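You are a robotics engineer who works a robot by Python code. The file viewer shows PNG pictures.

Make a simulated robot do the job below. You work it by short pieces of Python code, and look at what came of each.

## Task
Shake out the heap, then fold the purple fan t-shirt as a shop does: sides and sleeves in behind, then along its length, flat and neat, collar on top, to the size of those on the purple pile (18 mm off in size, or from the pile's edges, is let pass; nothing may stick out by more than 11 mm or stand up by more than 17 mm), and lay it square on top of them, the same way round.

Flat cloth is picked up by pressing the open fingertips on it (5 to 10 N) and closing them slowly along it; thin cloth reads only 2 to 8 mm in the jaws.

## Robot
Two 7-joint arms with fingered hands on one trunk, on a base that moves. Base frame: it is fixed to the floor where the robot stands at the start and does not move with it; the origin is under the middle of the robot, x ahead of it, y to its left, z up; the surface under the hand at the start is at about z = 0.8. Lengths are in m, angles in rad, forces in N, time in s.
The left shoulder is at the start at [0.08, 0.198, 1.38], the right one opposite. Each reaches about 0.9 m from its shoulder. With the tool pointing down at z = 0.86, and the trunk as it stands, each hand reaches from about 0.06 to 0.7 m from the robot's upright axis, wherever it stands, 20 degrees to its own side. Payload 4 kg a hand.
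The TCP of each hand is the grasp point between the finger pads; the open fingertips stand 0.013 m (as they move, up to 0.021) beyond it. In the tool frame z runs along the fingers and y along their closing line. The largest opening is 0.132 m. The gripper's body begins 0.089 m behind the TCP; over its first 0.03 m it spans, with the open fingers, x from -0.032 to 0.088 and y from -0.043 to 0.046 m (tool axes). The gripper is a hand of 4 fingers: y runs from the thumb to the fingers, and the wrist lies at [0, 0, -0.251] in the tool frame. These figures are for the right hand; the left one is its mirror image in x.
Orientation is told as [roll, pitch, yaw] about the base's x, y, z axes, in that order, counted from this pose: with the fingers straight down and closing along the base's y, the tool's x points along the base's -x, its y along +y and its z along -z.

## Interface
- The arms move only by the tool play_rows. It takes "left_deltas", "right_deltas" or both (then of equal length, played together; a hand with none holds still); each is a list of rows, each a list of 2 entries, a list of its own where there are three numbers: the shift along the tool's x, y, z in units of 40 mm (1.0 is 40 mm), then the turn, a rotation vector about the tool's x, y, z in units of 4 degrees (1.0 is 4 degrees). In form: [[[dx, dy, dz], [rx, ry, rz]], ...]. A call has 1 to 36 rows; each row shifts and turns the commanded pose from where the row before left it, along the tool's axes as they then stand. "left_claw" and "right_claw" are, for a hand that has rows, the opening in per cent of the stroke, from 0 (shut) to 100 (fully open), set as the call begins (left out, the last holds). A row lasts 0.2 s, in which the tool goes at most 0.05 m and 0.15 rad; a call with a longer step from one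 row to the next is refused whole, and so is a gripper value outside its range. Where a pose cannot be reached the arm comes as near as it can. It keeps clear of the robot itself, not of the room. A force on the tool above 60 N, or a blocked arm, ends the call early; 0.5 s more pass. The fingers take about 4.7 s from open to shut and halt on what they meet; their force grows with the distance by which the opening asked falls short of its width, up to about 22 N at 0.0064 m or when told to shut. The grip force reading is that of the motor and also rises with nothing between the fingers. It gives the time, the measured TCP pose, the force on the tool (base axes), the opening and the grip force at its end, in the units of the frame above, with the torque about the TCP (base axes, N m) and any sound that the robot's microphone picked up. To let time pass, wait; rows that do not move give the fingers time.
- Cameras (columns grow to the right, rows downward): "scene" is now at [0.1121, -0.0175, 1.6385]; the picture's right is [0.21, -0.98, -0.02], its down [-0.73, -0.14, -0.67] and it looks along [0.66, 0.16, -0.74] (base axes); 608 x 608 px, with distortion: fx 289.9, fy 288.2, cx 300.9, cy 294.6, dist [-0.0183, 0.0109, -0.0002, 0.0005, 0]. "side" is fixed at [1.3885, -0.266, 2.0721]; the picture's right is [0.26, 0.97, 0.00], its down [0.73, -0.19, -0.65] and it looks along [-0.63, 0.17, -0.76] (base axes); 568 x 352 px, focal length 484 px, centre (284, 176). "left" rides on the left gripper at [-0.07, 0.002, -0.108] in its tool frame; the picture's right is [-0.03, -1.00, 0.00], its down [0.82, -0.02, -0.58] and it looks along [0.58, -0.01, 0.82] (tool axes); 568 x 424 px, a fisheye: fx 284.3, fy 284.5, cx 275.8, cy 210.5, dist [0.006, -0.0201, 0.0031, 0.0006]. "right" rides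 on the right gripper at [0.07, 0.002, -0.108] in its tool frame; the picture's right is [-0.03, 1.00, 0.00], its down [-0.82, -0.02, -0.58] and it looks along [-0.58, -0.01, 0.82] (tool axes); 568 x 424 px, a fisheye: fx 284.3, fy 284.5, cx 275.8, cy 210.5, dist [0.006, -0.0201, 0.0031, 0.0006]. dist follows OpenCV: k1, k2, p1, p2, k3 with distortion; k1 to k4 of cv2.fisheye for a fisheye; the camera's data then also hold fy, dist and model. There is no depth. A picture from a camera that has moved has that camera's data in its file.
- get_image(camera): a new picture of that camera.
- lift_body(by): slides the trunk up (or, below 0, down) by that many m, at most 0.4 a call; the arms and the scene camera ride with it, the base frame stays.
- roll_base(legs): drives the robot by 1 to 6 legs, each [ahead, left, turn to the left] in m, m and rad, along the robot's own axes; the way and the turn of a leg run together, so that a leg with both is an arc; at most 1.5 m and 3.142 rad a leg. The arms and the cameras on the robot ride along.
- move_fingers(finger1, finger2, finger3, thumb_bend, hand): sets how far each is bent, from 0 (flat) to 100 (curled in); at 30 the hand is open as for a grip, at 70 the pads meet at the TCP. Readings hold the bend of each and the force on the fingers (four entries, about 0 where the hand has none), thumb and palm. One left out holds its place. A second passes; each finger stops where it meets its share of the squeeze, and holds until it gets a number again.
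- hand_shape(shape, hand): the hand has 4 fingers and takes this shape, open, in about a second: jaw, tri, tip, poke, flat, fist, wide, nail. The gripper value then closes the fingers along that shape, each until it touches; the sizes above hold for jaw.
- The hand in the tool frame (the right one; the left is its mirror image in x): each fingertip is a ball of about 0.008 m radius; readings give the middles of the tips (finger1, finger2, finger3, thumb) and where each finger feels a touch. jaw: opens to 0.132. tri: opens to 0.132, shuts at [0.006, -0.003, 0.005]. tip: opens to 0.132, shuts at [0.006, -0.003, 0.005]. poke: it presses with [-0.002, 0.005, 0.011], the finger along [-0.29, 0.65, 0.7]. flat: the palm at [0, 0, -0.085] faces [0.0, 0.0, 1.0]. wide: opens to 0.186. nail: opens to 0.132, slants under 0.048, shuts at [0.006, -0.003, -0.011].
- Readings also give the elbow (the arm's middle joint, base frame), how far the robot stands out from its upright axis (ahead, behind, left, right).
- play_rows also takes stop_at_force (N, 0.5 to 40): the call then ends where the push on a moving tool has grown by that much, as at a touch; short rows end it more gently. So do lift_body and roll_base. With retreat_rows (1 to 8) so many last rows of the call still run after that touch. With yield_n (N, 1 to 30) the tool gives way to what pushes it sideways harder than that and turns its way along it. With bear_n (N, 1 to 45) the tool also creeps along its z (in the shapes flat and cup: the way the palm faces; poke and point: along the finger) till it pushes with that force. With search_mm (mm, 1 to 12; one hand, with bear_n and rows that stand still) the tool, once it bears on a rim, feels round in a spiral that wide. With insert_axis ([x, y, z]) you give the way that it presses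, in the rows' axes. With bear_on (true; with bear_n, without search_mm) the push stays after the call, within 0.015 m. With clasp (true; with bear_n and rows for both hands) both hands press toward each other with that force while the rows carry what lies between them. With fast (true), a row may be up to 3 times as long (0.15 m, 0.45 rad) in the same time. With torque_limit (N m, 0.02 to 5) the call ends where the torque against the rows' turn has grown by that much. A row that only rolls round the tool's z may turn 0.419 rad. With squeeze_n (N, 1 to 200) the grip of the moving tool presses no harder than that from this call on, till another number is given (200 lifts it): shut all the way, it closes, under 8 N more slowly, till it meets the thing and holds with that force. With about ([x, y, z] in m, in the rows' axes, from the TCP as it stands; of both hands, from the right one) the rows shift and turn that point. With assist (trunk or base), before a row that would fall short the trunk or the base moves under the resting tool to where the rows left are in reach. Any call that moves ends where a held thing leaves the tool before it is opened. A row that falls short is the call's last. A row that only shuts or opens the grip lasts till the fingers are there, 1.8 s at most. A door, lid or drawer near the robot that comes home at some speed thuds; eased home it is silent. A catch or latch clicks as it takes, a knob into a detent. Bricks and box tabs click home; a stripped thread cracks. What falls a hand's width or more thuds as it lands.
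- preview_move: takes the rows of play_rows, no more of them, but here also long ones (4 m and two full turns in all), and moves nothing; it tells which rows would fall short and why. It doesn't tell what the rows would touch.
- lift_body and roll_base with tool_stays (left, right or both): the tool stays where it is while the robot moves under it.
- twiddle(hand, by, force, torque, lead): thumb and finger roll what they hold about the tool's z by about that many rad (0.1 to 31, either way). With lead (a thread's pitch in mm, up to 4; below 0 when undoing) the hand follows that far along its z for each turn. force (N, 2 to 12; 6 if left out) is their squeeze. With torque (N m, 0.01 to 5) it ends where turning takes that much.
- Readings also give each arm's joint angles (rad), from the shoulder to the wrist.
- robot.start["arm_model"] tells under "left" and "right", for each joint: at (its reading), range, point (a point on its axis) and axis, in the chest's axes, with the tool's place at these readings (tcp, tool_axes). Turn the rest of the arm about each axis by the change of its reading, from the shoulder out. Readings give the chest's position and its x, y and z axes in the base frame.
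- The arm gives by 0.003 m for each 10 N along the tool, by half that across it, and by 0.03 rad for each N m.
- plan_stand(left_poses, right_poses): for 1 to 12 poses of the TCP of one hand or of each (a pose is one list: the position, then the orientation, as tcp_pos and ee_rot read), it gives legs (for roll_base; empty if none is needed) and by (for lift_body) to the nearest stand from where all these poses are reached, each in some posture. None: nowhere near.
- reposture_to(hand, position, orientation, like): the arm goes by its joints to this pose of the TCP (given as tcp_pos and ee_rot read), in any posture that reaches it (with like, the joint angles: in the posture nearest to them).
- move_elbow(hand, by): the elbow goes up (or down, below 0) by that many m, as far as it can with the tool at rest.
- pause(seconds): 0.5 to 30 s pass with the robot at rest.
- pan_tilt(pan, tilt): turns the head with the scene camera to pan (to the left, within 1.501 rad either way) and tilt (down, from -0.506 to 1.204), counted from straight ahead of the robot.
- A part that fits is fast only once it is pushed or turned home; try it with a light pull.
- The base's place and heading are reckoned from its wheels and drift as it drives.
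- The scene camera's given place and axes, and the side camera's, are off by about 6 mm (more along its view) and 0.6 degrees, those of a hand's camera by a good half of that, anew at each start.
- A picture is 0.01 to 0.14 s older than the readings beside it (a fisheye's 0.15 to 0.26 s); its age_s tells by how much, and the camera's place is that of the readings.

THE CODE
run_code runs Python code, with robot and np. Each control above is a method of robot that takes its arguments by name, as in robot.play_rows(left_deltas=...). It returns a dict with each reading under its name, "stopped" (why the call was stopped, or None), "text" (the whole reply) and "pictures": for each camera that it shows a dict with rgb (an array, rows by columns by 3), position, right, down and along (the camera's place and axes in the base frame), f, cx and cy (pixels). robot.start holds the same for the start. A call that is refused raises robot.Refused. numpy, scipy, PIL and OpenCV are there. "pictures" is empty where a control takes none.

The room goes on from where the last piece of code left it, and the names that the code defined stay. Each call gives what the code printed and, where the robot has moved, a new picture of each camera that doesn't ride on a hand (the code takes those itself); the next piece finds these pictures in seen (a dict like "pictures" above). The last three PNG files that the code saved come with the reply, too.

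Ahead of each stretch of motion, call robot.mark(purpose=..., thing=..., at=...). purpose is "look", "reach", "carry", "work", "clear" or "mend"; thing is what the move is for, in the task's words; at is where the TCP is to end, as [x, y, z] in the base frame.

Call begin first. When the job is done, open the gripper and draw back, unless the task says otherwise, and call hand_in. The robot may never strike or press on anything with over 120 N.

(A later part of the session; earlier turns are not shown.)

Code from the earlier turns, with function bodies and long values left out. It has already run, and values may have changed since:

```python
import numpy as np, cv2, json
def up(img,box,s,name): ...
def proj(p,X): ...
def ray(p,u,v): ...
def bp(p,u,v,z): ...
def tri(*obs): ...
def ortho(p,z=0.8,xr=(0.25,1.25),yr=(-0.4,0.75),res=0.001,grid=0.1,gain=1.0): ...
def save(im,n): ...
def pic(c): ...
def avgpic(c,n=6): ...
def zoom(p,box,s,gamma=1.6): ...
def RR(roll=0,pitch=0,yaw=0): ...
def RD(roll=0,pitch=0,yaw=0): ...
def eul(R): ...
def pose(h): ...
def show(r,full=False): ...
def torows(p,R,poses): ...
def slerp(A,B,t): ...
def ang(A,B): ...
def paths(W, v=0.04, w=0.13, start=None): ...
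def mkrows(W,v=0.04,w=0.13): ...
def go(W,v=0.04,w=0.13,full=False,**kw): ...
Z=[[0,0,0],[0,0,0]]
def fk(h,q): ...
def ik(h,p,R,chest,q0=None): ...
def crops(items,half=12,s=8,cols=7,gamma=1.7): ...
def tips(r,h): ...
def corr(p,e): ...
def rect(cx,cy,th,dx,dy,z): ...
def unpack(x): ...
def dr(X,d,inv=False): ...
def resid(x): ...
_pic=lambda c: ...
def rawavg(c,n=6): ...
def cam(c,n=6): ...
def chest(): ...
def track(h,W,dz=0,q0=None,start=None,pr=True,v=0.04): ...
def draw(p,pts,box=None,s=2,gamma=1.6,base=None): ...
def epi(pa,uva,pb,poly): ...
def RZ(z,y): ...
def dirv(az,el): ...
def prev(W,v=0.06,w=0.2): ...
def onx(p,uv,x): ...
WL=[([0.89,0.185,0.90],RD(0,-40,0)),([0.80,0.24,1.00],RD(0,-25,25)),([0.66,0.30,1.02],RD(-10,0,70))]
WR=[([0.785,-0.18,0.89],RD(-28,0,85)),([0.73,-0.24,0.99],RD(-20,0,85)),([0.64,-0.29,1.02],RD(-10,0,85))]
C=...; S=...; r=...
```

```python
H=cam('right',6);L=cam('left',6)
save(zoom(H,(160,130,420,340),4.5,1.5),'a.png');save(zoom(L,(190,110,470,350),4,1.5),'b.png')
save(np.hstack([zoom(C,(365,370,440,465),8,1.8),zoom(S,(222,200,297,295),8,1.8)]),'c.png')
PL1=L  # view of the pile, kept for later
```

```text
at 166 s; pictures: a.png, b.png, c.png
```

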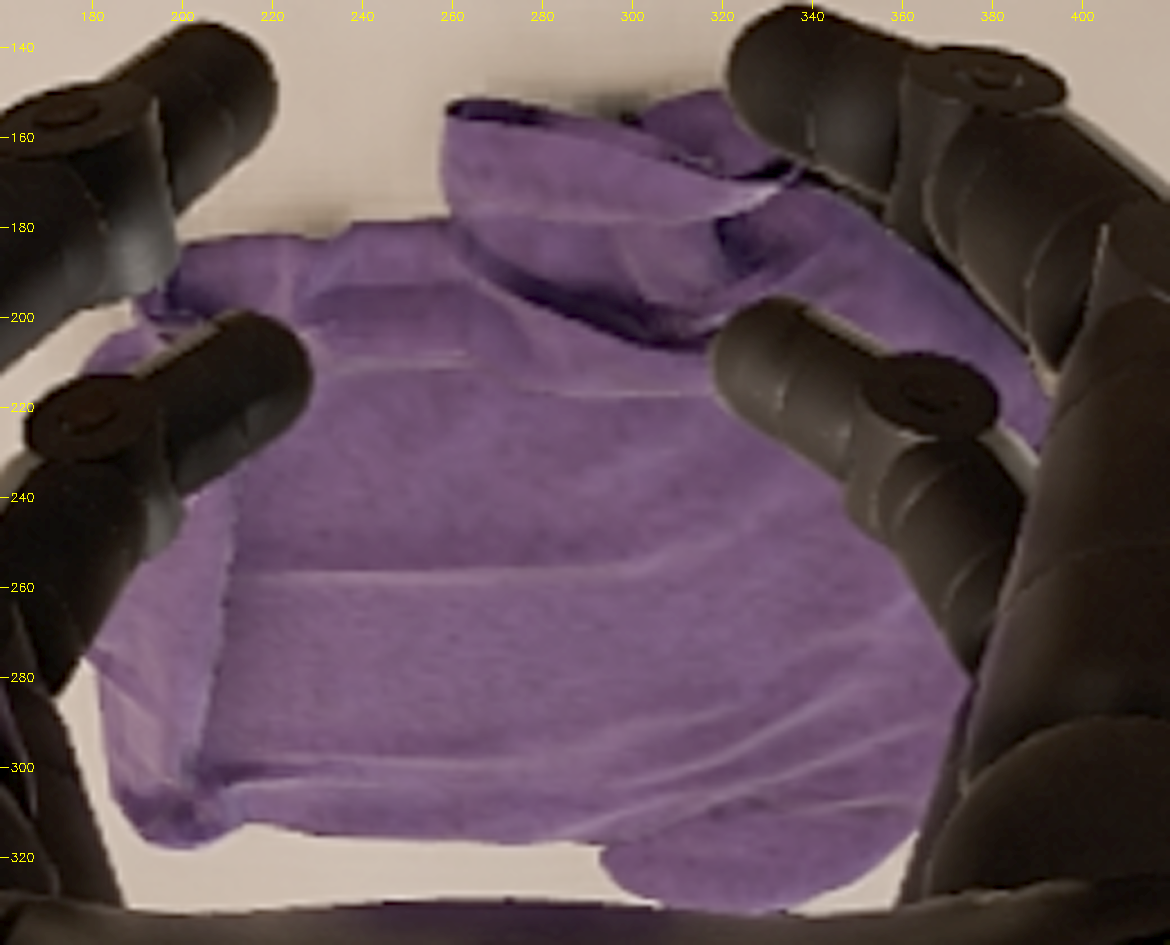

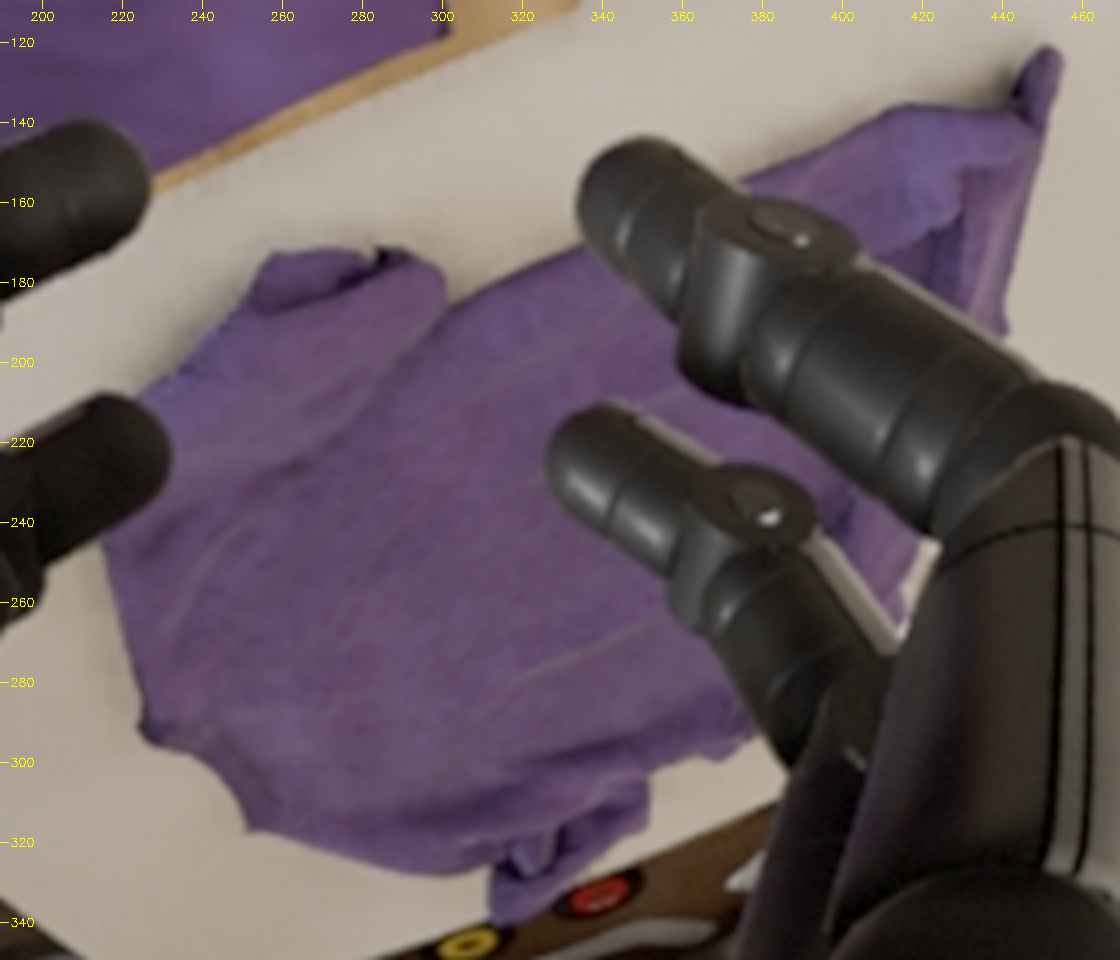

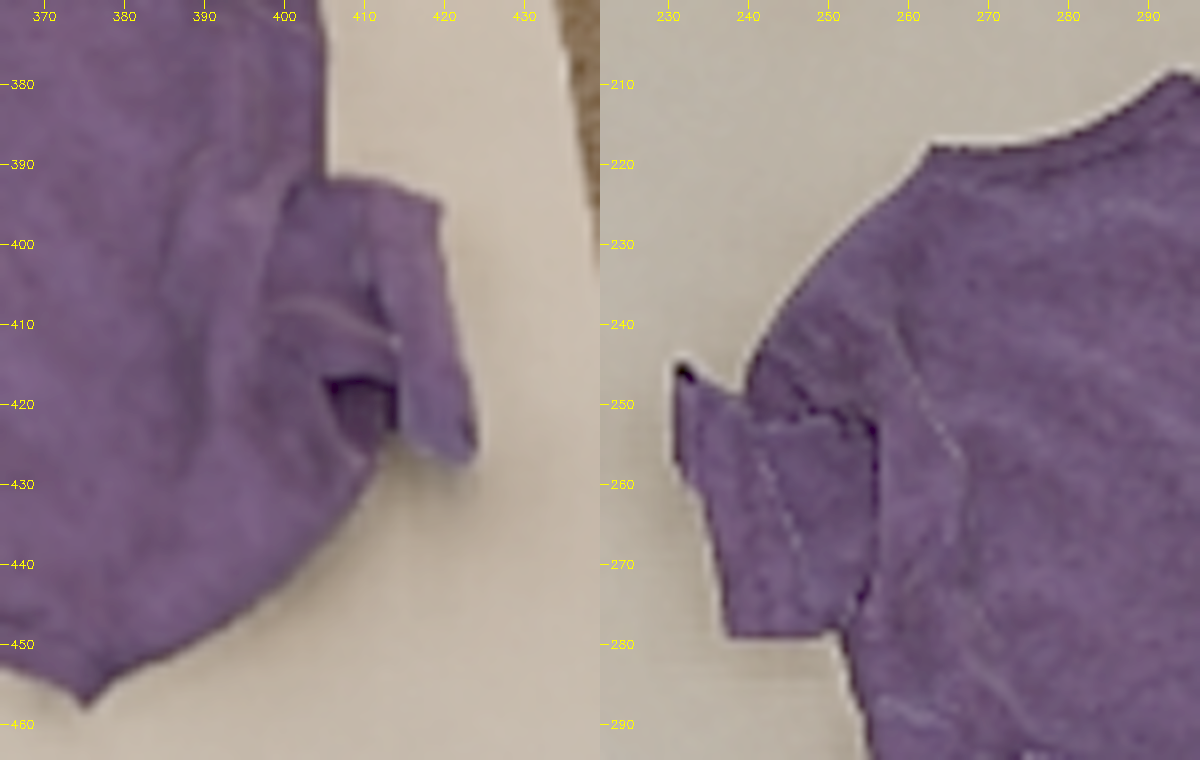

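```python
GL=np.array([0.545,0.100,0.826]); RL=RD(0,0,71); GR=np.array([0.575,-0.158,0.826]); RRt=RD(0,0,138)
WL=[(GL+[0.02,0.04,0.10],RL),(GL+[0,0,0.03],RL),(GL,RL)]; WR=[(GR+[0.01,-0.03,0.10],RRt),(GR+[0,0,0.03],RRt),(GR,RRt)]
r=prev({'left':WL,'right':WR})
if 'every row' in r['text']:
    robot.mark(purpose="reach",thing="purple fan t-shirt: both shoulders",at=GL.tolist())
    r=go({'left':WL,'right':WR},v=[0.045,0.03,0.015],w=0.145,left_claw=36,right_claw=36)
    r=show(robot.play_rows(left_deltas=[Z]*6,right_deltas=[Z]*6,bear_n=6),True)
    save(np.hstack([draw(cam('left',1),[],s=1.4),draw(cam('right',1),[],s=1.4)]),'c.png')
```

```text
8 rows: ['every row is in reach']
t 169.6 stopped None
  left [0.5458, 0.0992, 0.8276] [0.0, 0.2, 71.2] F [-1.3, -3.7, -0.7] w 0.0475 g 0.0 ff [0.0, 0.1, 0.0, 0.0, 0.0, 0.0] q [-0.44, -0.213, 0.335, 1.627, 2.412, 2.159, -0.644]
  right [0.5748, -0.1591, 0.8255] [0.3, -0.1, 137.8] F [-4.6, -7.4, -1.6] w 0.0473 g 0.1 ff [0.0, 0.1, 0.0, 0.1, 0.1, 0.0] q [0.009, -0.438, 0.77, 1.34, 2.421, 2.063, -1.536]
t 171.3 stopped None
  left [0.546, 0.099, 0.8154] [-0.4, 0.2, 71.1] F [-1.1, -2.0, 5.6] w 0.0475 g 0.0 ff [1.1, 0.0, 0.0, 0.0, 0.1, 0.0] q [-0.442, -0.199, 0.305, 1.606, 2.45, 2.093, -0.606]
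  right [0.5745, -0.1587, 0.8151] [-0.2, 0.0, 137.8] F [-5.3, -7.8, 5.0] w 0.0475 g 0.0 ff [0.1, 0.0, 0.0, 0.0, 0.0, 0.0] q [0.014, -0.424, 0.738, 1.332, 2.454, 2.012, -1.511]
t: 171.3
left_tcp_pos: [0.546, 0.099, 0.8154]
left_ee_rot: [-0.007, 0.003, 1.241]
left_ft_force: [-1.1, -2.0, 5.6]
left_mean force: [-0.32, -3.1, 1.03]
left_wrist_torque: [0.48, -0.6, 0.17]
left_gripper_width: 0.0475
left_gripper_force: 0.0
left_shape: jaw
left_bend: [56.0, 56.0, 56.0, 55.0]
left_finger forces: [1.1, 0.0, 0.0, 0.0, 0.1, 0.0]
left_fingertips: [[-0.0174, 0.0304, 0.0064], [0.0173, 0.0317, 0.0052], [0.0187, -0.0316, 0.0048], [-0.0181, -0.0306, 0.0058]]
left_touch: [[-0.02, 0.0311, 0.0151], -, -, -]
left_joint angles: [-0.442, -0.199, 0.305, 1.606, 2.45, 2.093, -0.606]
left_elbow: [0.266, 0.252, 1.056]
right_tcp_pos: [0.5745, -0.1587, 0.8151]
right_ee_rot: [-0.004, 0.0, 2.405]
right_ft_force: [-5.3, -7.8, 5.0]
right_mean force: [-5.1, -7.92, 1.95]
right_wrist_torque: [1.38, -1.32, 0.04]
right_gripper_width: 0.0475
right_gripper_force: 0.0
right_shape: jaw
right_bend: [55.0, 56.0, 56.0, 56.0]
right_finger forces: [0.1, 0.0, 0.0, 0.0, 0.0, 0.0]
right_fingertips: [[0.0181, 0.0321, 0.005], [-0.0179, 0.0328, 0.0047], [-0.0181, -0.032, 0.0052], [0.0182, -0.0307, 0.005]]
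right_joint angles: [0.014, -0.424, 0.738, 1.332, 2.454, 2.012, -1.511]
right_elbow: [0.267, -0.134, 1.082]
left joints allow a turn about the tool's z of: [2.443, -3.491]
right joints allow a turn about the tool's z of: [4.538, -1.396]
trunk travel left (down, up): [-0.793, 0.047]
robot x, y, heading: [0.1671, 0.0614, 0.008]
stands out: [0.48, 0.28, 0.27, 0.3]
chest position: [0.1691, 0.0331, 1.3863]
chest axes: [[1.0, 0.0066, -0.0002], [-0.0066, 0.9997, 0.0215], [0.0003, -0.0215, 0.9998]]
head pan, tilt: [0.213, 0.836]
at 171 s; pictures: scene, side, c.png
```

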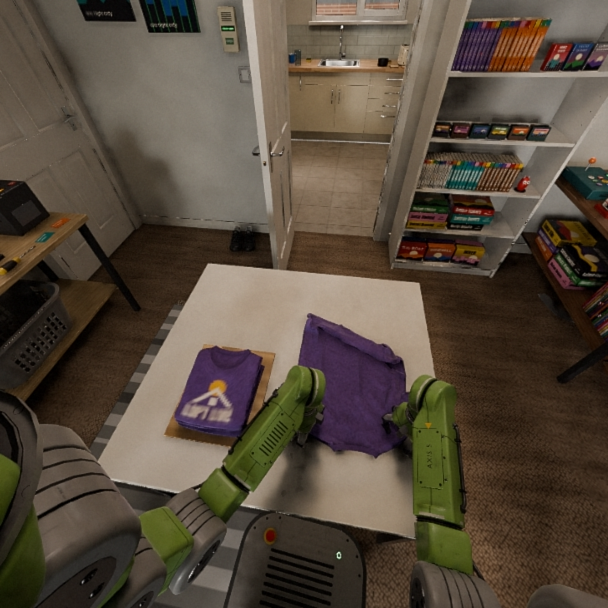

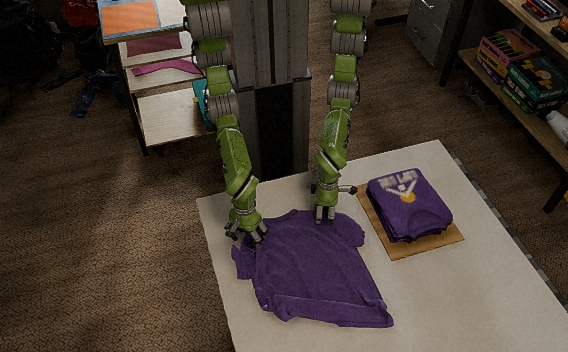

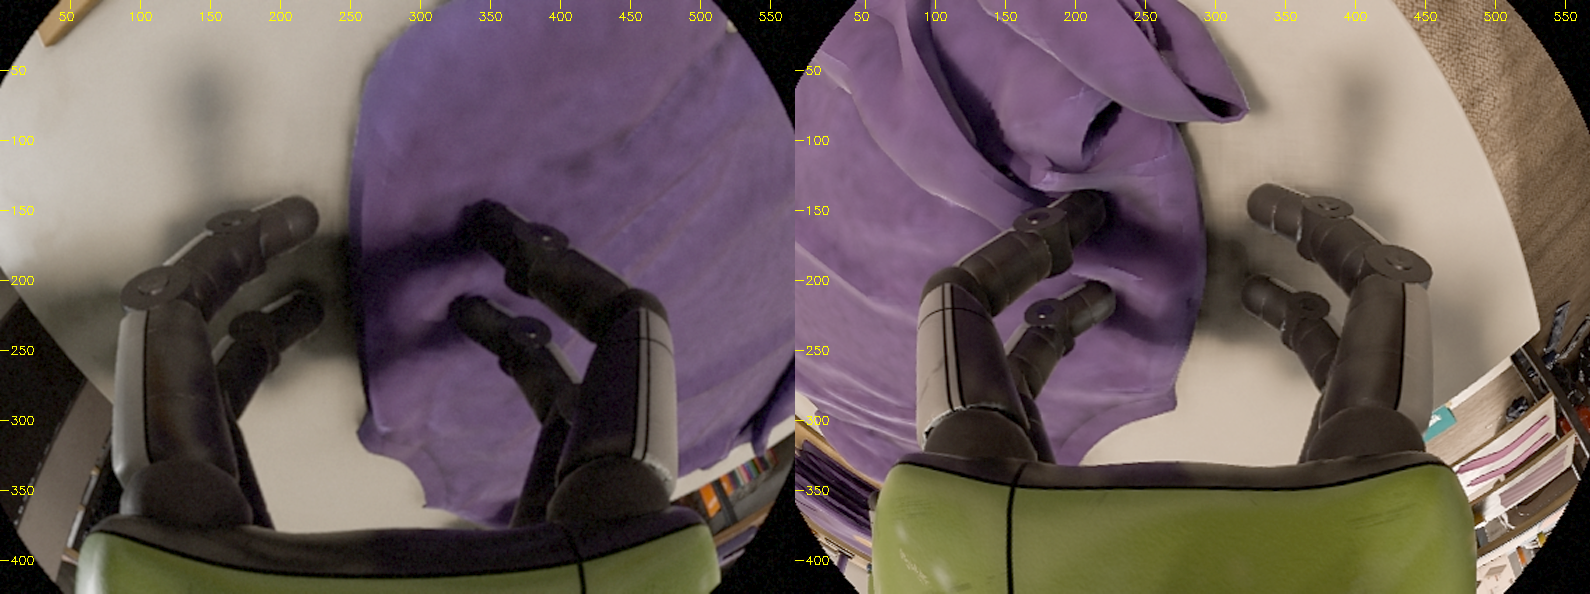

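```python
r=show(robot.play_rows(left_deltas=[Z]*8,right_deltas=[Z]*8,bear_n=6,left_claw=0,right_claw=0))
print(r['left_fingertips'],r['right_fingertips'])
save(np.hstack([draw(cam('left',2),[],s=1.4,gamma=2),draw(cam('right',2),[],s=1.4,gamma=2)]),'c.png')
```

```text
t 175.6 stopped None
  left [0.5469, 0.0985, 0.8161] [-0.4, 0.1, 71.0] F [0.1, -3.5, 5.4] w 0.0 g 22.2 ff [0.0, 0.0, 0.1, 0.0, 0.1, 0.0] q [-0.442, -0.199, 0.307, 1.606, 2.447, 2.096, -0.607]
  right [0.575, -0.1587, 0.8157] [0.0, 0.1, 137.8] F [-4.1, -6.9, 6.2] w 0.0009 g 21.9 ff [0.1, 0.0, 0.0, 0.1, 0.0, 0.0] q [0.01, -0.424, 0.74, 1.33, 2.447, 2.018, -1.511]
[[-0.0182, 0.0049, 0.0049], [0.017, 0.0019, 0.0059], [0.0182, -0.0139, 0.0057], [-0.0179, -0.0114, 0.0061]] [[0.0179, 0.0066, 0.0049], [-0.0181, 0.0011, 0.0041], [-0.0183, -0.015, 0.0042], [0.0176, -0.0089, 0.0045]]
at 176 s; pictures: scene, side, c.png
```

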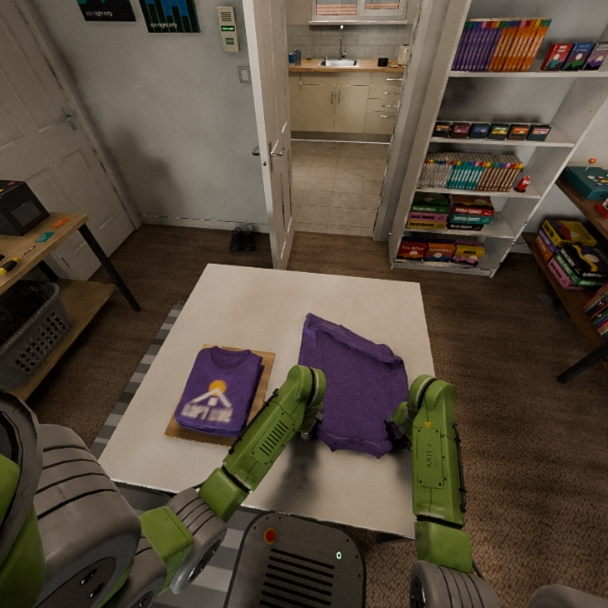

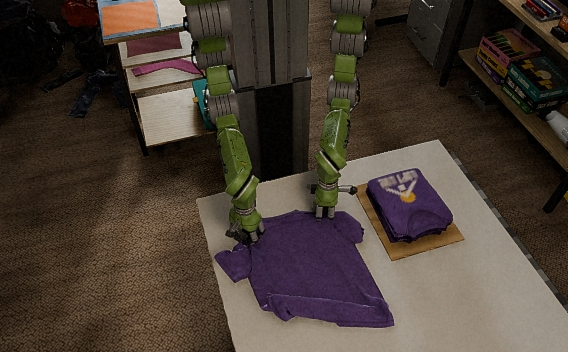

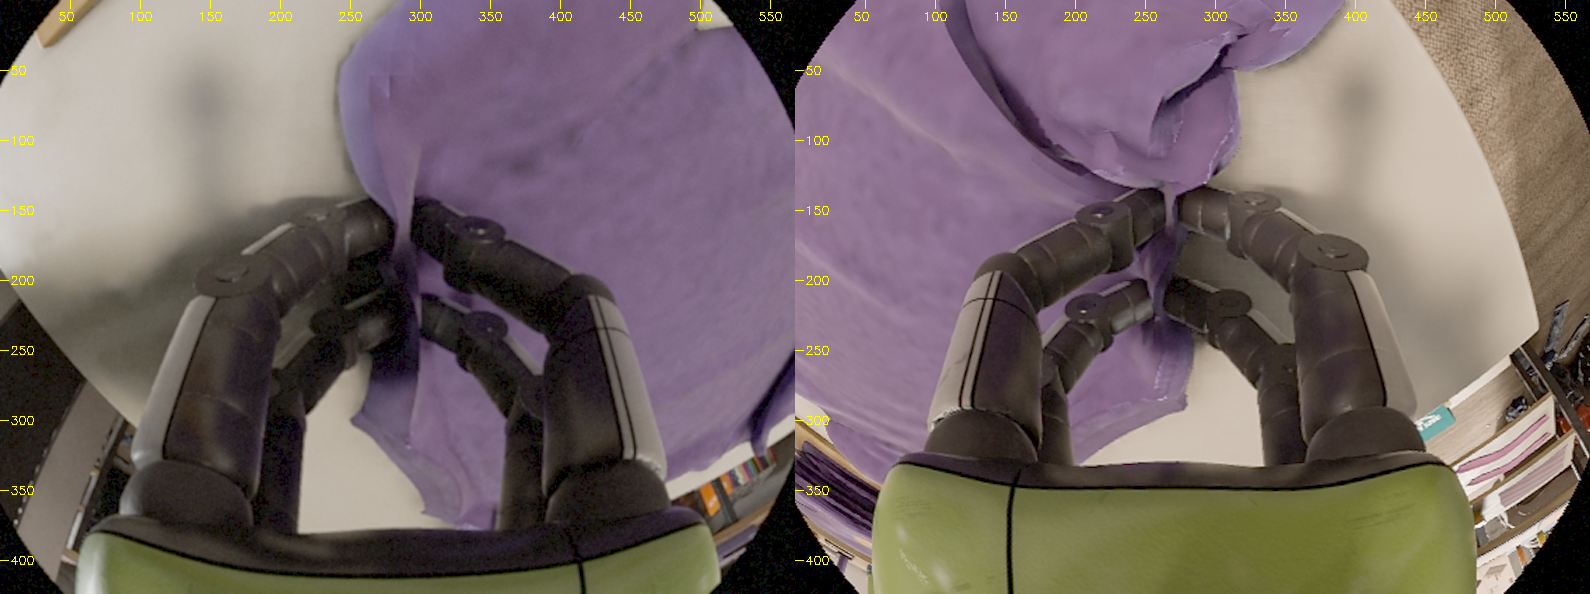

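```python
WL=[([0.55,0.102,0.88],RD(-3,0,73)),([0.62,0.112,1.05],RD(-25,0,80)),([0.76,0.125,1.24],RD(-45,0,85)),([0.86,0.13,1.31],RD(-55,0,85))]
WR=[([0.572,-0.16,0.88],RD(-3,0,128)),([0.62,-0.158,1.05],RD(-25,0,105)),([0.76,-0.148,1.24],RD(-45,0,97)),([0.86,-0.143,1.31],RD(-55,0,95))]
r=prev({'left':WL,'right':WR})
if 'every row' in r['text']:
    robot.mark(purpose="work",thing="purple fan t-shirt: lift by the shoulders and shake out hem and sleeves",at=[0.86,0.13,1.31])
    r=go({'left':WL,'right':WR},v=[0.02,0.035,0.04,0.03])
    C=cam('scene',1);S=cam('side',1)
    save(np.hstack([zoom(C,(250,150,490,400),3.2,2.1),zoom(S,(230,100,470,350),3.2,1.7)]),'a.png')
```

```text
13 rows: ['every row is in reach']
t 180.3 stopped None
  left [0.8638, 0.1296, 1.3042] [-54.4, -0.1, 85.0] F [-0.6, -3.6, 1.0] w 0.0 g 22.1 ff [0.1, 0.0, 0.0, 0.1, 0.1, 0.0] q [-0.206, 0.461, 0.667, 1.531, 2.337, 2.112, -0.654]
  right [0.8641, -0.1397, 1.3054] [-54.3, 0.1, 95.4] F [-1.8, 0.2, 0.0] w 0.0011 g 22.3 ff [0.0, 0.0, 0.1, 0.0, 0.1, 0.0] q [-0.01, 0.319, 0.944, 1.365, 2.492, 2.066, -0.757]
at 181 s; pictures: scene, side, a.png
```

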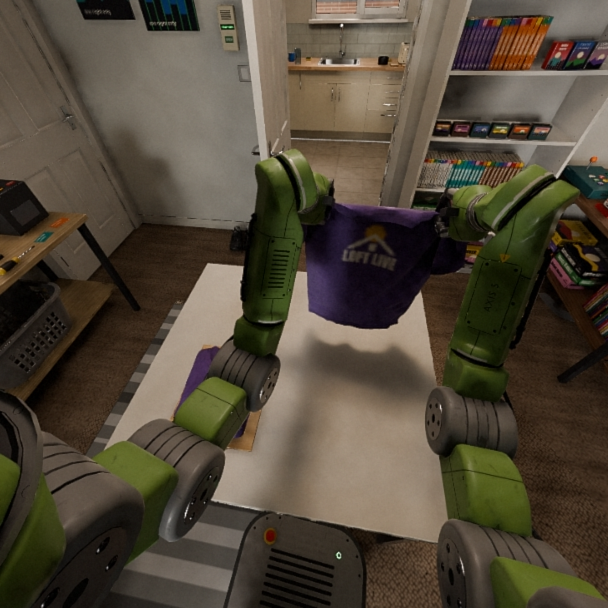

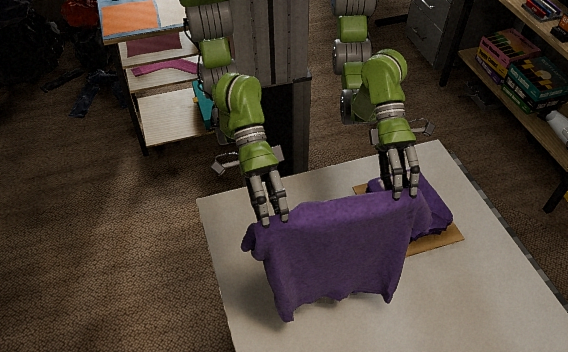

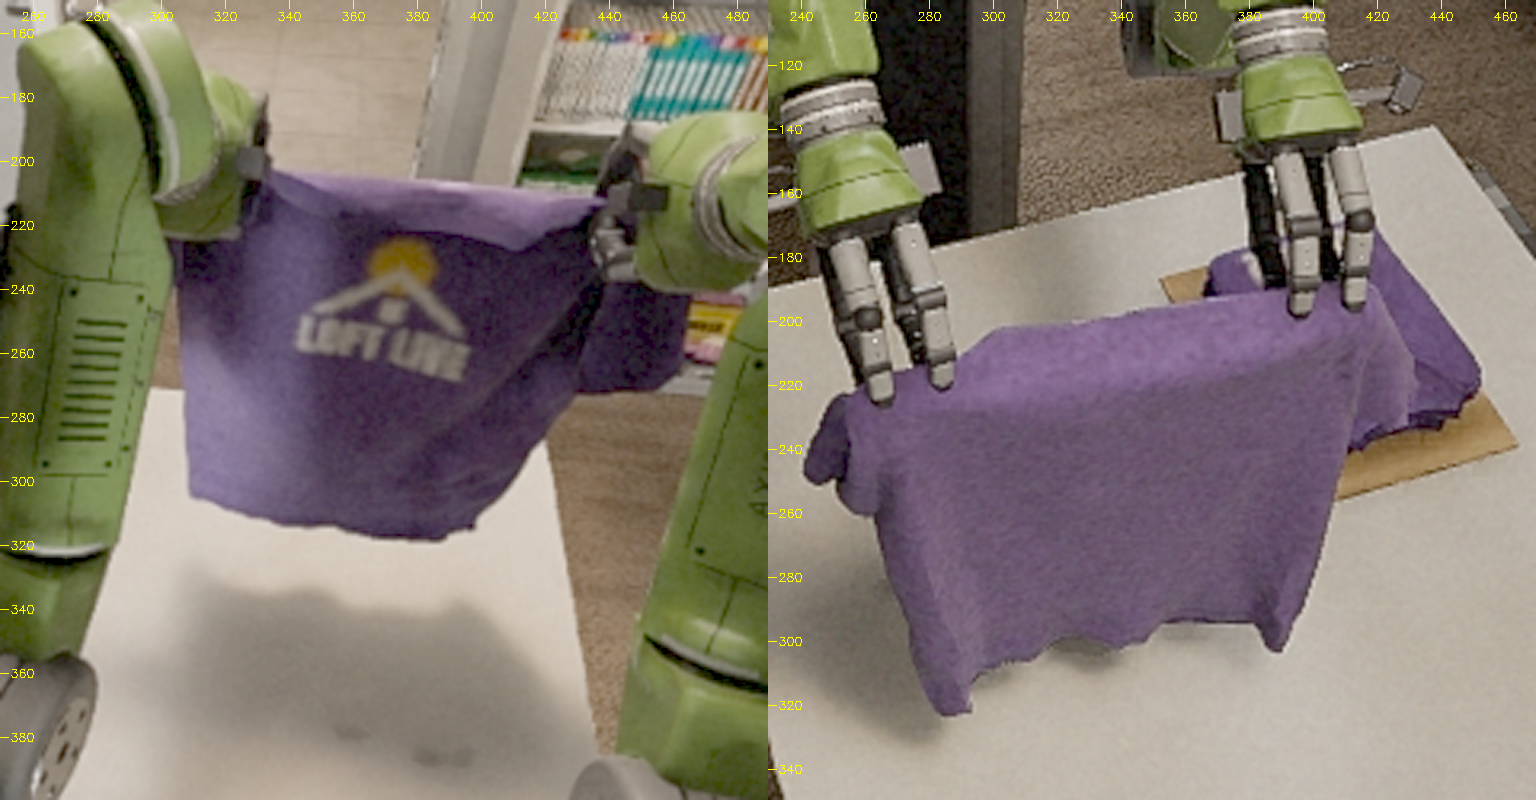

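```python
C=cam('scene',2);S=cam('side',2)
save(np.hstack([zoom(C,(280,180,480,340),4,2.1),zoom(S,(230,170,430,330),4,1.7)]),'a.png')
save(np.hstack([draw(cam('left',2),[],s=1.4,gamma=2),draw(cam('right',2),[],s=1.4,gamma=2)]),'c.png')
sc=[(308,304),(330,311),(360,318),(385,320),(398,315)]
for uv in[(288,322),(305,307),(335,302),(365,294),(390,303)]:
    e,X,u=epi(S,uv,C,sc); print(uv,round(e,4),X,u)
```

```text
(288, 322) 0.0003 [ 0.9076 -0.1209  0.9111] [395.4 316. ]
(305, 307) 0.0017 [ 0.8809 -0.071   0.9146] [380.  319.6]
(335, 302) 0.0017 [0.8836 0.0095 0.9059] [354.  316.6]
(365, 294) 0.0006 [0.8856 0.093  0.9135] [327.8 310.3]
(390, 303) 0.0019 [0.9162 0.1558 0.8904] [310.2 304.7]
at 182 s; pictures: a.png, c.png
```

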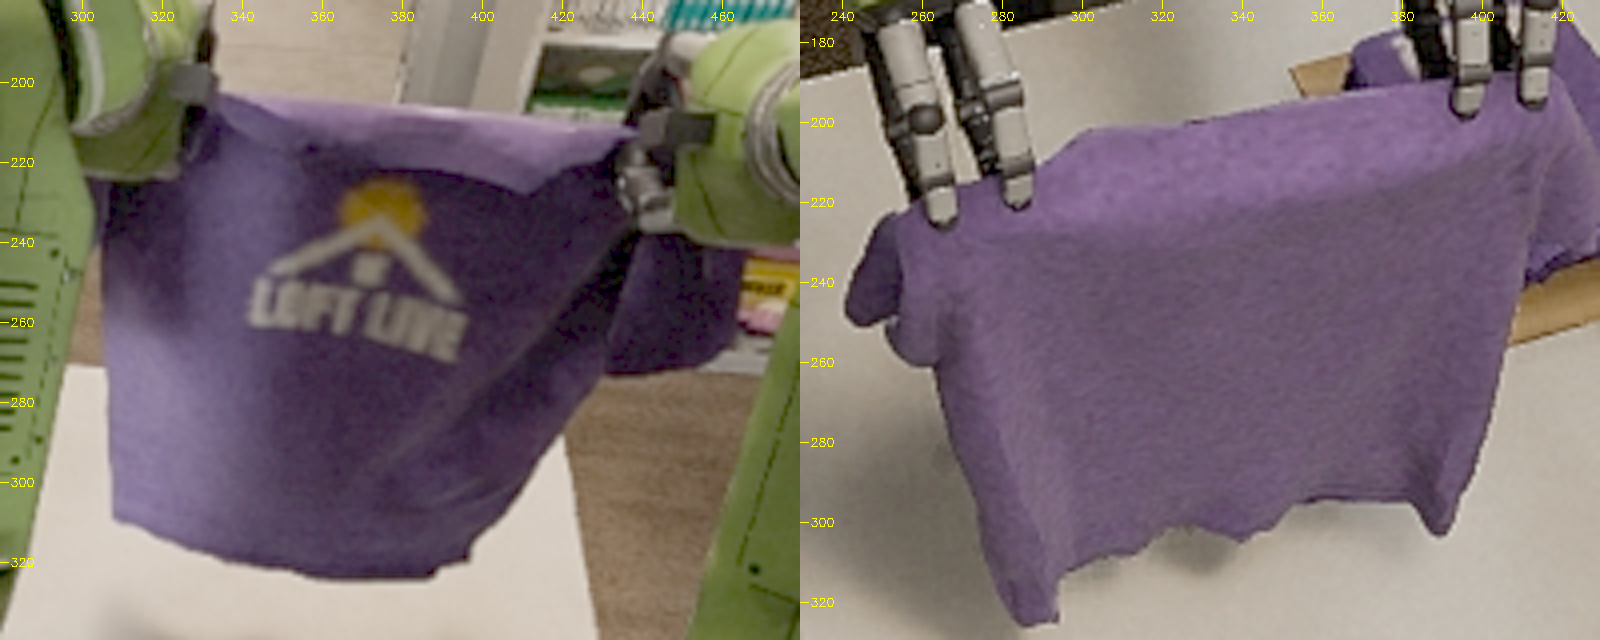

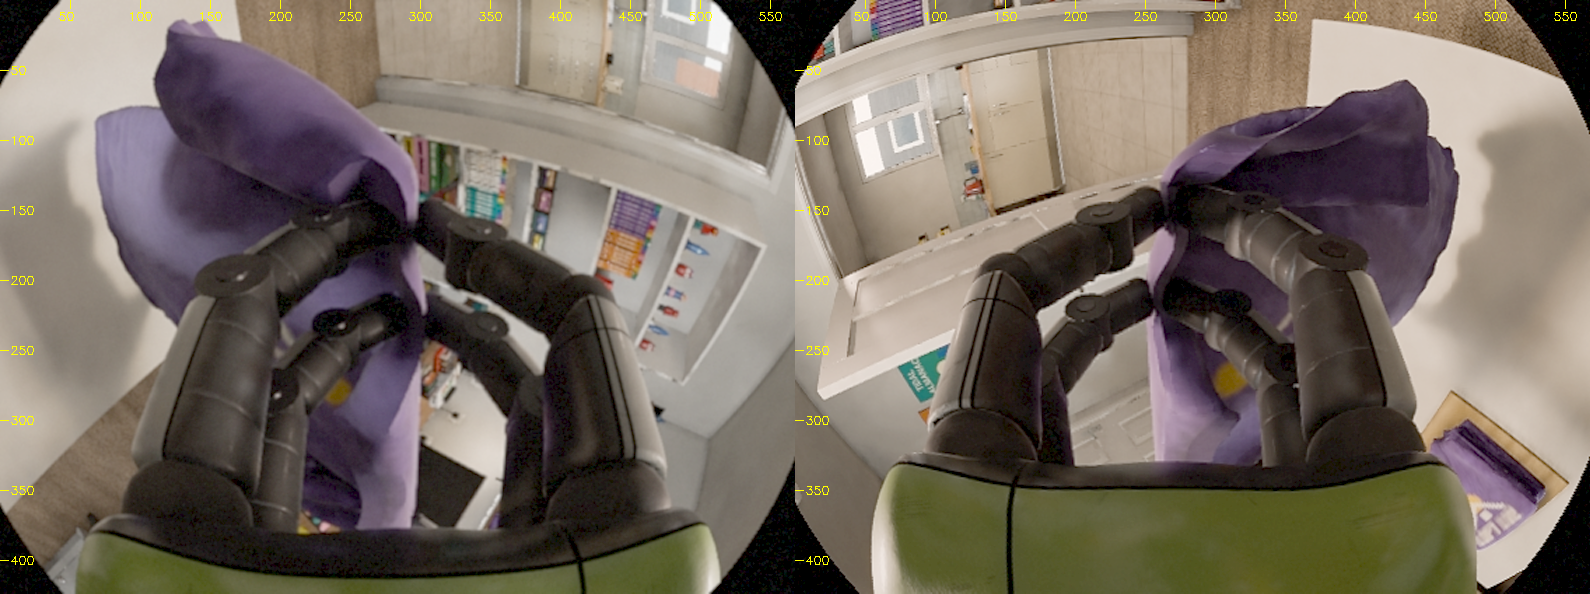

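```python
WL=[([0.89,0.125,1.24],RD(-52,0,85)),([0.85,0.125,1.195],RD(-50,0,85)),([0.62,0.12,1.00],RD(-38,0,85)),([0.47,0.112,0.885],RD(-27,0,85)),([0.425,0.11,0.85],RD(-25,0,85))]
WR=[([0.89,-0.146,1.225],RD(-52,0,95)),([0.85,-0.146,1.18],RD(-50,0,95)),([0.635,-0.152,0.99],RD(-38,0,97)),([0.495,-0.16,0.882],RD(-27,0,102)),([0.45,-0.162,0.85],RD(-25,0,105))]
r=prev({'left':WL,'right':WR})
if 'every row' in r['text']:
    robot.mark(purpose="carry",thing="purple fan t-shirt: lay it flat, face down",at=[0.43,0.11,0.825])
    r=go({'left':WL,'right':WR},v=[0.025,0.02,0.028,0.025,0.015])
    C=cam('scene',2);S=cam('side',2)
    save(ortho(S,xr=(0.3,1.0),yr=(-0.35,0.35),res=0.0007,gain=1.6),'a.png')
    save(np.hstack([draw(cam('left',1),[],s=1.4),draw(cam('right',1),[],s=1.4)]),'c.png')
```

```text
15 rows: ['right hand would fall short: row 13, 14, 15 (row 13: joint 5 at its end (1 is at the shoulder); short by 0.005 m and 0.0 rad; no clear posture reaches the last pose from here; it does with the base 0.1 m ahead and 0.0 to the left;']
at 182 s; pictures: scene, side
```

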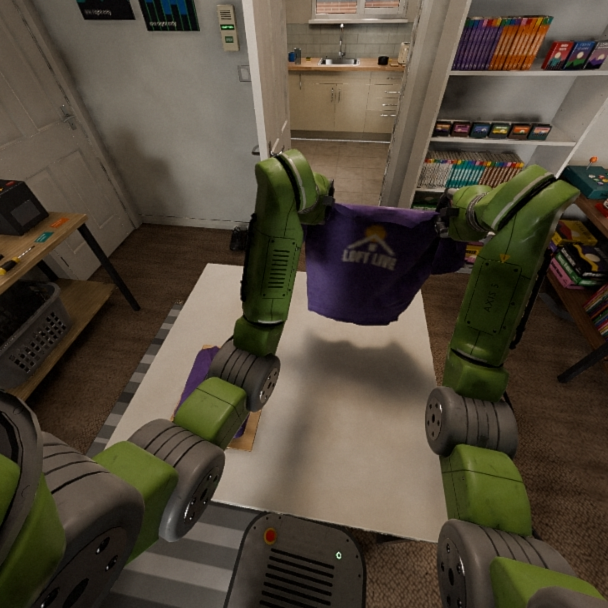

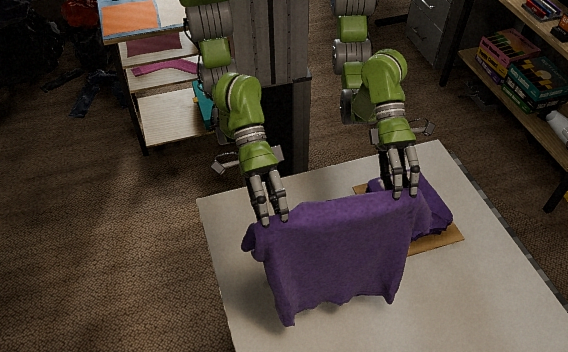

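```python
for tl,yw in((-20,88),(-15,95),(-10,100)):
    WL=[([0.89,0.125,1.24],RD(-52,0,85)),([0.85,0.125,1.195],RD(-50,0,85)),([0.62,0.12,1.00],RD(-33,0,85)),([0.47,0.112,0.885],RD(tl-2,0,85)),([0.425,0.11,0.85],RD(tl,0,85)),([0.43,0.11,0.825],RD(tl,0,85))]
    WR=[([0.89,-0.146,1.225],RD(-52,0,95)),([0.85,-0.146,1.18],RD(-50,0,95)),([0.635,-0.152,0.99],RD(-33,0,92)),([0.495,-0.16,0.882],RD(tl-2,0,yw)),([0.45,-0.162,0.85],RD(tl,0,yw)),([0.455,-0.162,0.825],RD(tl,0,yw))]
    r=prev({'left':WL,'right':WR})
    if 'every row' in r['text']: break
print(tl,yw)
if 'every row' in r['text']:
    robot.mark(purpose="carry",thing="purple fan t-shirt: lay it flat, face down",at=[0.43,0.11,0.825])
    r=go({'left':WL[:-1],'right':WR[:-1]},v=[0.025,0.02,0.028,0.025,0.015])
    C=cam('scene',2);S=cam('side',2)
    save(ortho(S,xr=(0.3,1.0),yr=(-0.35,0.35),res=0.0007,gain=1.6),'a.png')
    save(np.hstack([draw(cam('left',1),[],s=1.4),draw(cam('right',1),[],s=1.4)]),'c.png')
```

```text
16 rows: ['every row is in reach']
-20 88
t 189.0 stopped None
  left [0.4239, 0.109, 0.8503] [-20.3, 0.1, 85.2] F [1.1, -4.9, -0.7] w 0.0 g 21.7 ff [0.0, 0.1, 0.1, 0.0, 0.0, 0.1] q [-0.941, -0.693, 0.192, 2.164, 2.374, 1.691, 0.349]
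  right [0.4496, -0.1597, 0.8483] [-20.4, -0.5, 88.2] F [-3.8, -1.6, -1.0] w 0.0011 g 21.9 ff [0.0, 0.0, 0.0, 0.1, 0.0, 0.0] q [0.021, -0.941, 0.387, 2.121, 2.712, 1.433, -0.393]
at 189 s; pictures: scene, side, a.png, c.png
```

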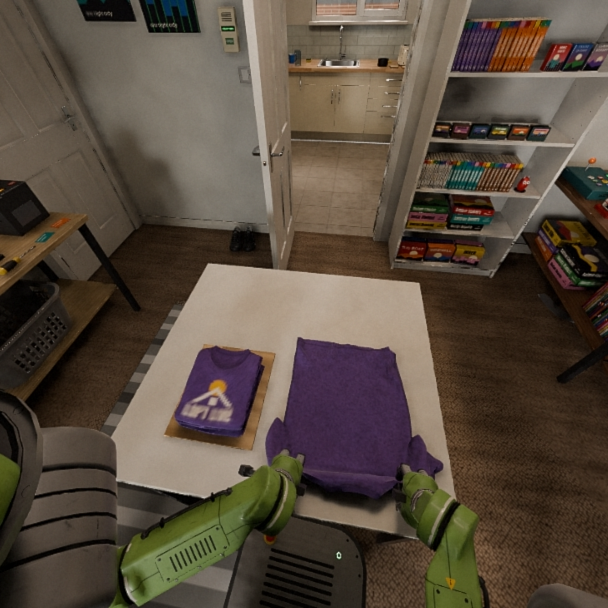

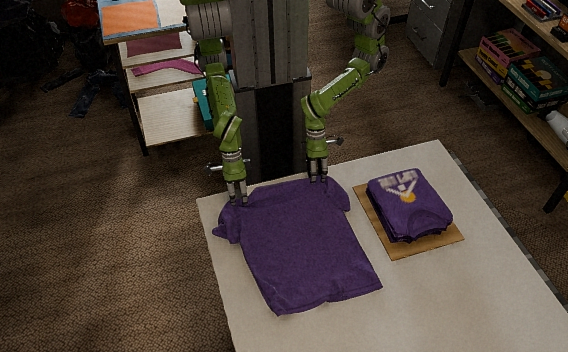

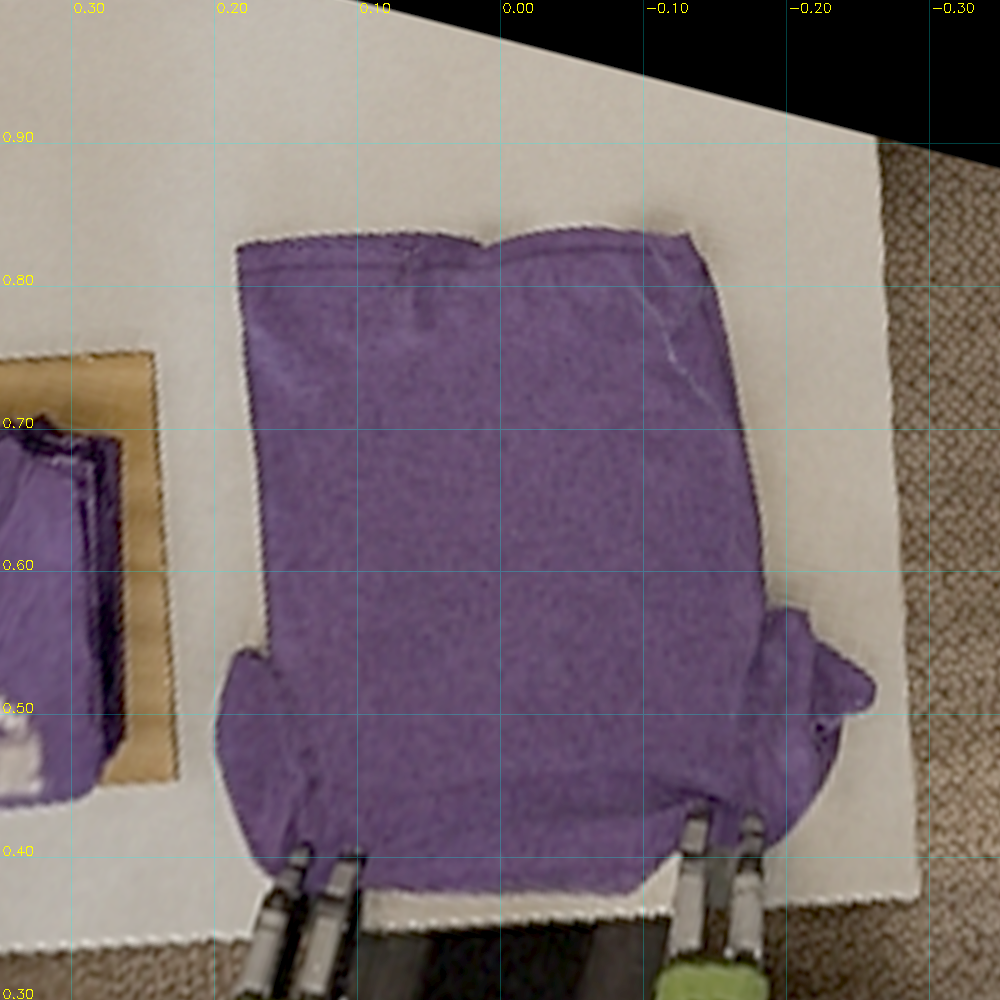

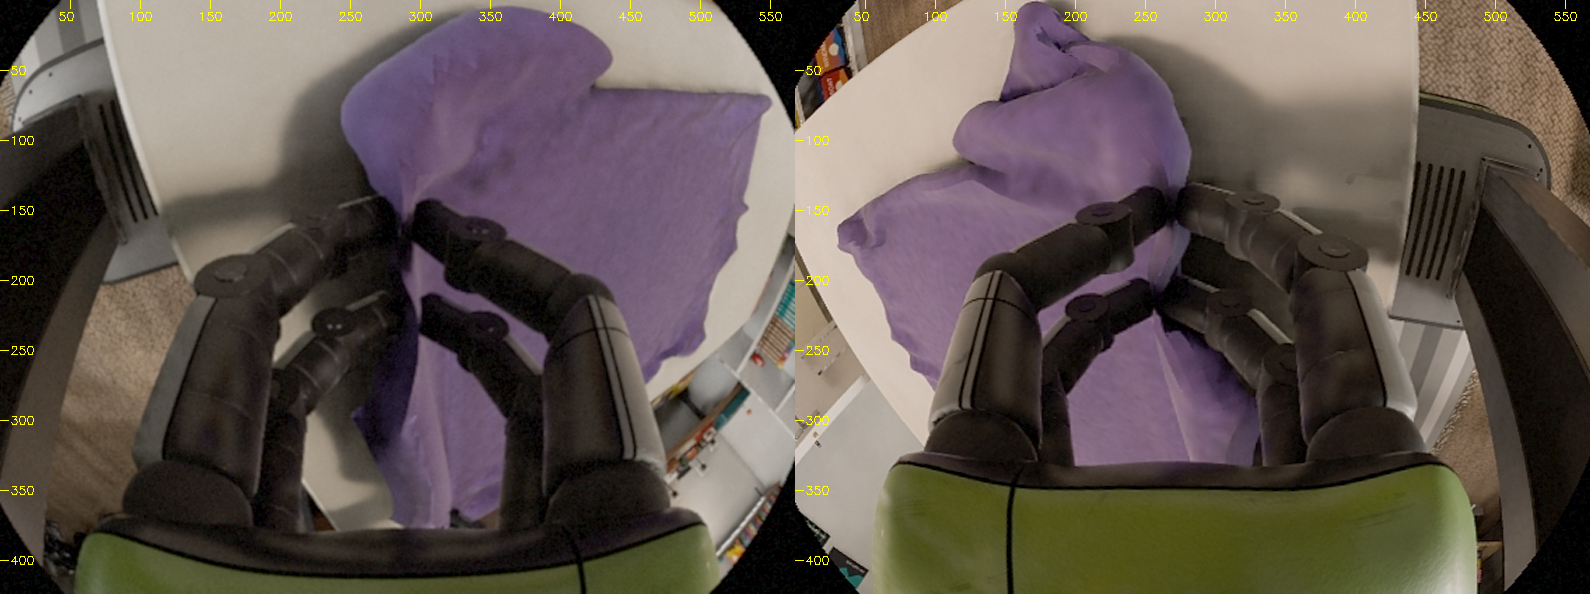

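```python
r=go({'left':[([0.432,0.110,0.824],RD(-18,0,82))],'right':[([0.458,-0.162,0.824],RD(-18,0,92))]},v=0.01)
robot.mark(purpose="clear",thing="purple fan t-shirt: let go of the shoulders",at=[0.47,0.22,0.97])
r=show(robot.play_rows(left_deltas=[Z],right_deltas=[Z],left_claw=30,right_claw=30))
WL=[([0.415,0.112,0.875],RD(-16,0,82)),([0.47,0.22,0.96],RD(-5,0,85))]
WR=[([0.442,-0.164,0.875],RD(-16,0,92)),([0.49,-0.24,0.96],RD(-5,0,92))]
r=prev({'left':WL,'right':WR})
if 'every row' in r['text']:
    r=go({'left':WL,'right':WR},v=[0.025,0.04],left_claw=40,right_claw=40)
    C=cam('scene');S=cam('side')
    save(ortho(C,z=0.805,xr=(0.3,0.95),yr=(-0.35,0.35),res=0.0007,gain=1.6),'a.png');save(ortho(S,z=0.805,xr=(0.3,0.95),yr=(-0.35,0.35),res=0.0007,gain=1.6),'b.png')
    L=cam('left',4);H=cam('right',4)
    save(np.hstack([draw(L,[],(100,0,500,350),s=2),draw(H,[],(80,0,480,350),s=2)]),'c.png')
```

```text
t 190.3 stopped None
  left [0.432, 0.1097, 0.8233] [-17.9, 0.1, 81.8] F [-1.5, -4.7, 0.2] w 0.0 g 21.8 ff [0.0, 0.0, 0.1, 0.1, 0.0, 0.0] q [-0.833, -0.648, 0.168, 2.084, 2.478, 1.606, 0.225]
  right [0.4578, -0.1631, 0.8239] [-17.9, 0.1, 91.8] F [-3.9, -3.3, 0.8] w 0.0011 g 22.2 ff [0.1, 0.1, 0.0, 0.1, 0.1, 0.0] q [0.068, -0.866, 0.387, 2.023, 2.726, 1.461, -0.518]
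t 192.1 stopped None
  left [0.4326, 0.1099, 0.8229] [-17.9, 0.0, 81.8] F [-1.3, -3.2, 0.0] w 0.0409 g 0.1 ff [0.0, 0.0, 0.0, 0.0, 0.1, 0.1] q [-0.829, -0.646, 0.168, 2.082, 2.478, 1.606, 0.222]
  right [0.4579, -0.1634, 0.8243] [-17.9, 0.2, 91.7] F [-3.3, -5.9, 0.2] w 0.0396 g 0.0 ff [0.1, 0.0, 0.0, 0.1, 0.0, 0.1] q [0.066, -0.866, 0.387, 2.023, 2.724, 1.461, -0.515]
4 rows: ["right hand would fall short: row 2, 3, 4 (row 2: the arm would meet the robot's body; short by 0.028 m and 0.052 rad; another posture of the arm reaches the last pose; with assist the robot looks for a place from which the rows ar"]
at 192 s; pictures: scene, side
```

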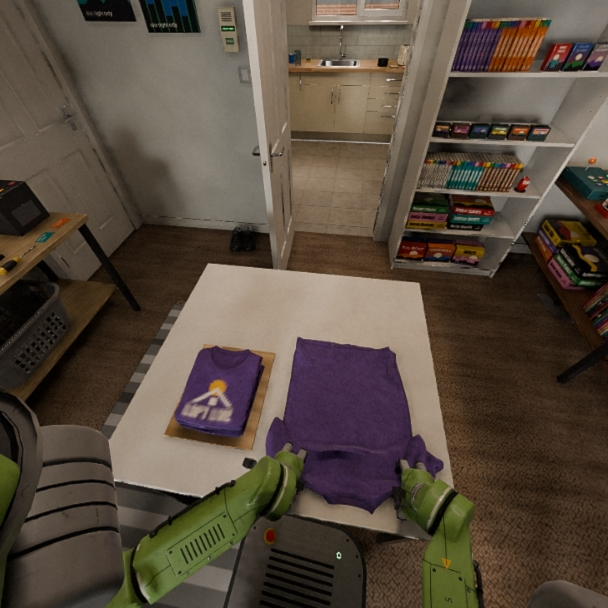

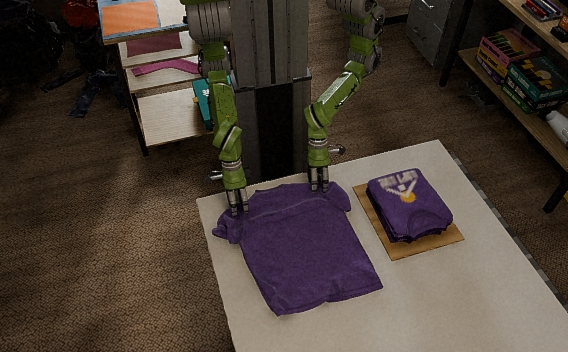

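```python
for wr in([([0.452,-0.164,0.875],RD(-10,0,92)),([0.55,-0.19,0.94],RD(0,0,92)),([0.56,-0.25,0.96],RD(0,0,92))],[([0.452,-0.160,0.875],RD(-10,0,92)),([0.56,-0.17,0.94],RD(0,0,92)),([0.60,-0.24,0.96],RD(0,0,92))]):
    WL=[([0.426,0.112,0.875],RD(-10,0,82)),([0.51,0.17,0.94],RD(0,0,85)),([0.54,0.23,0.96],RD(0,0,85))]
    r=prev({'left':WL,'right':wr})
    if 'every row' in r['text']: break
if 'every row' in r['text']:
    r=go({'left':WL,'right':wr},v=[0.025,0.04,0.04],left_claw=40,right_claw=40)
    C=cam('scene');S=cam('side')
    save(ortho(C,z=0.805,xr=(0.3,0.95),yr=(-0.35,0.35),res=0.0007,gain=1.6),'a.png');save(ortho(S,z=0.805,xr=(0.3,0.95),yr=(-0.35,0.35),res=0.0007,gain=1.6),'b.png')
    L=cam('left',4);H=cam('right',4)
    save(np.hstack([draw(L,[],(80,0,480,350),s=2),draw(H,[],(80,0,480,350),s=2)]),'c.png')
```

```text
6 rows: ['every row is in reach']
t 195.1 stopped None
  left [0.541, 0.2296, 0.9596] [0.0, -0.1, 85.1] F [-0.6, -3.4, -1.9] w 0.0527 g 0.0 ff [0.1, 0.1, 0.1, 0.1, 0.0, 0.1] q [-0.026, -0.59, 0.965, 1.646, 1.998, 2.719, -1.222]
  right [0.5605, -0.2506, 0.9598] [-0.1, 0.1, 91.9] F [-3.3, -6.1, -0.8] w 0.0524 g 0.0 ff [0.0, 0.1, 0.0, 0.0, 0.0, 0.0] q [0.29, -0.576, 1.134, 1.435, 2.033, 2.623, -1.408]
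at 195 s; pictures: scene, side, a.png, b.png, c.png
```

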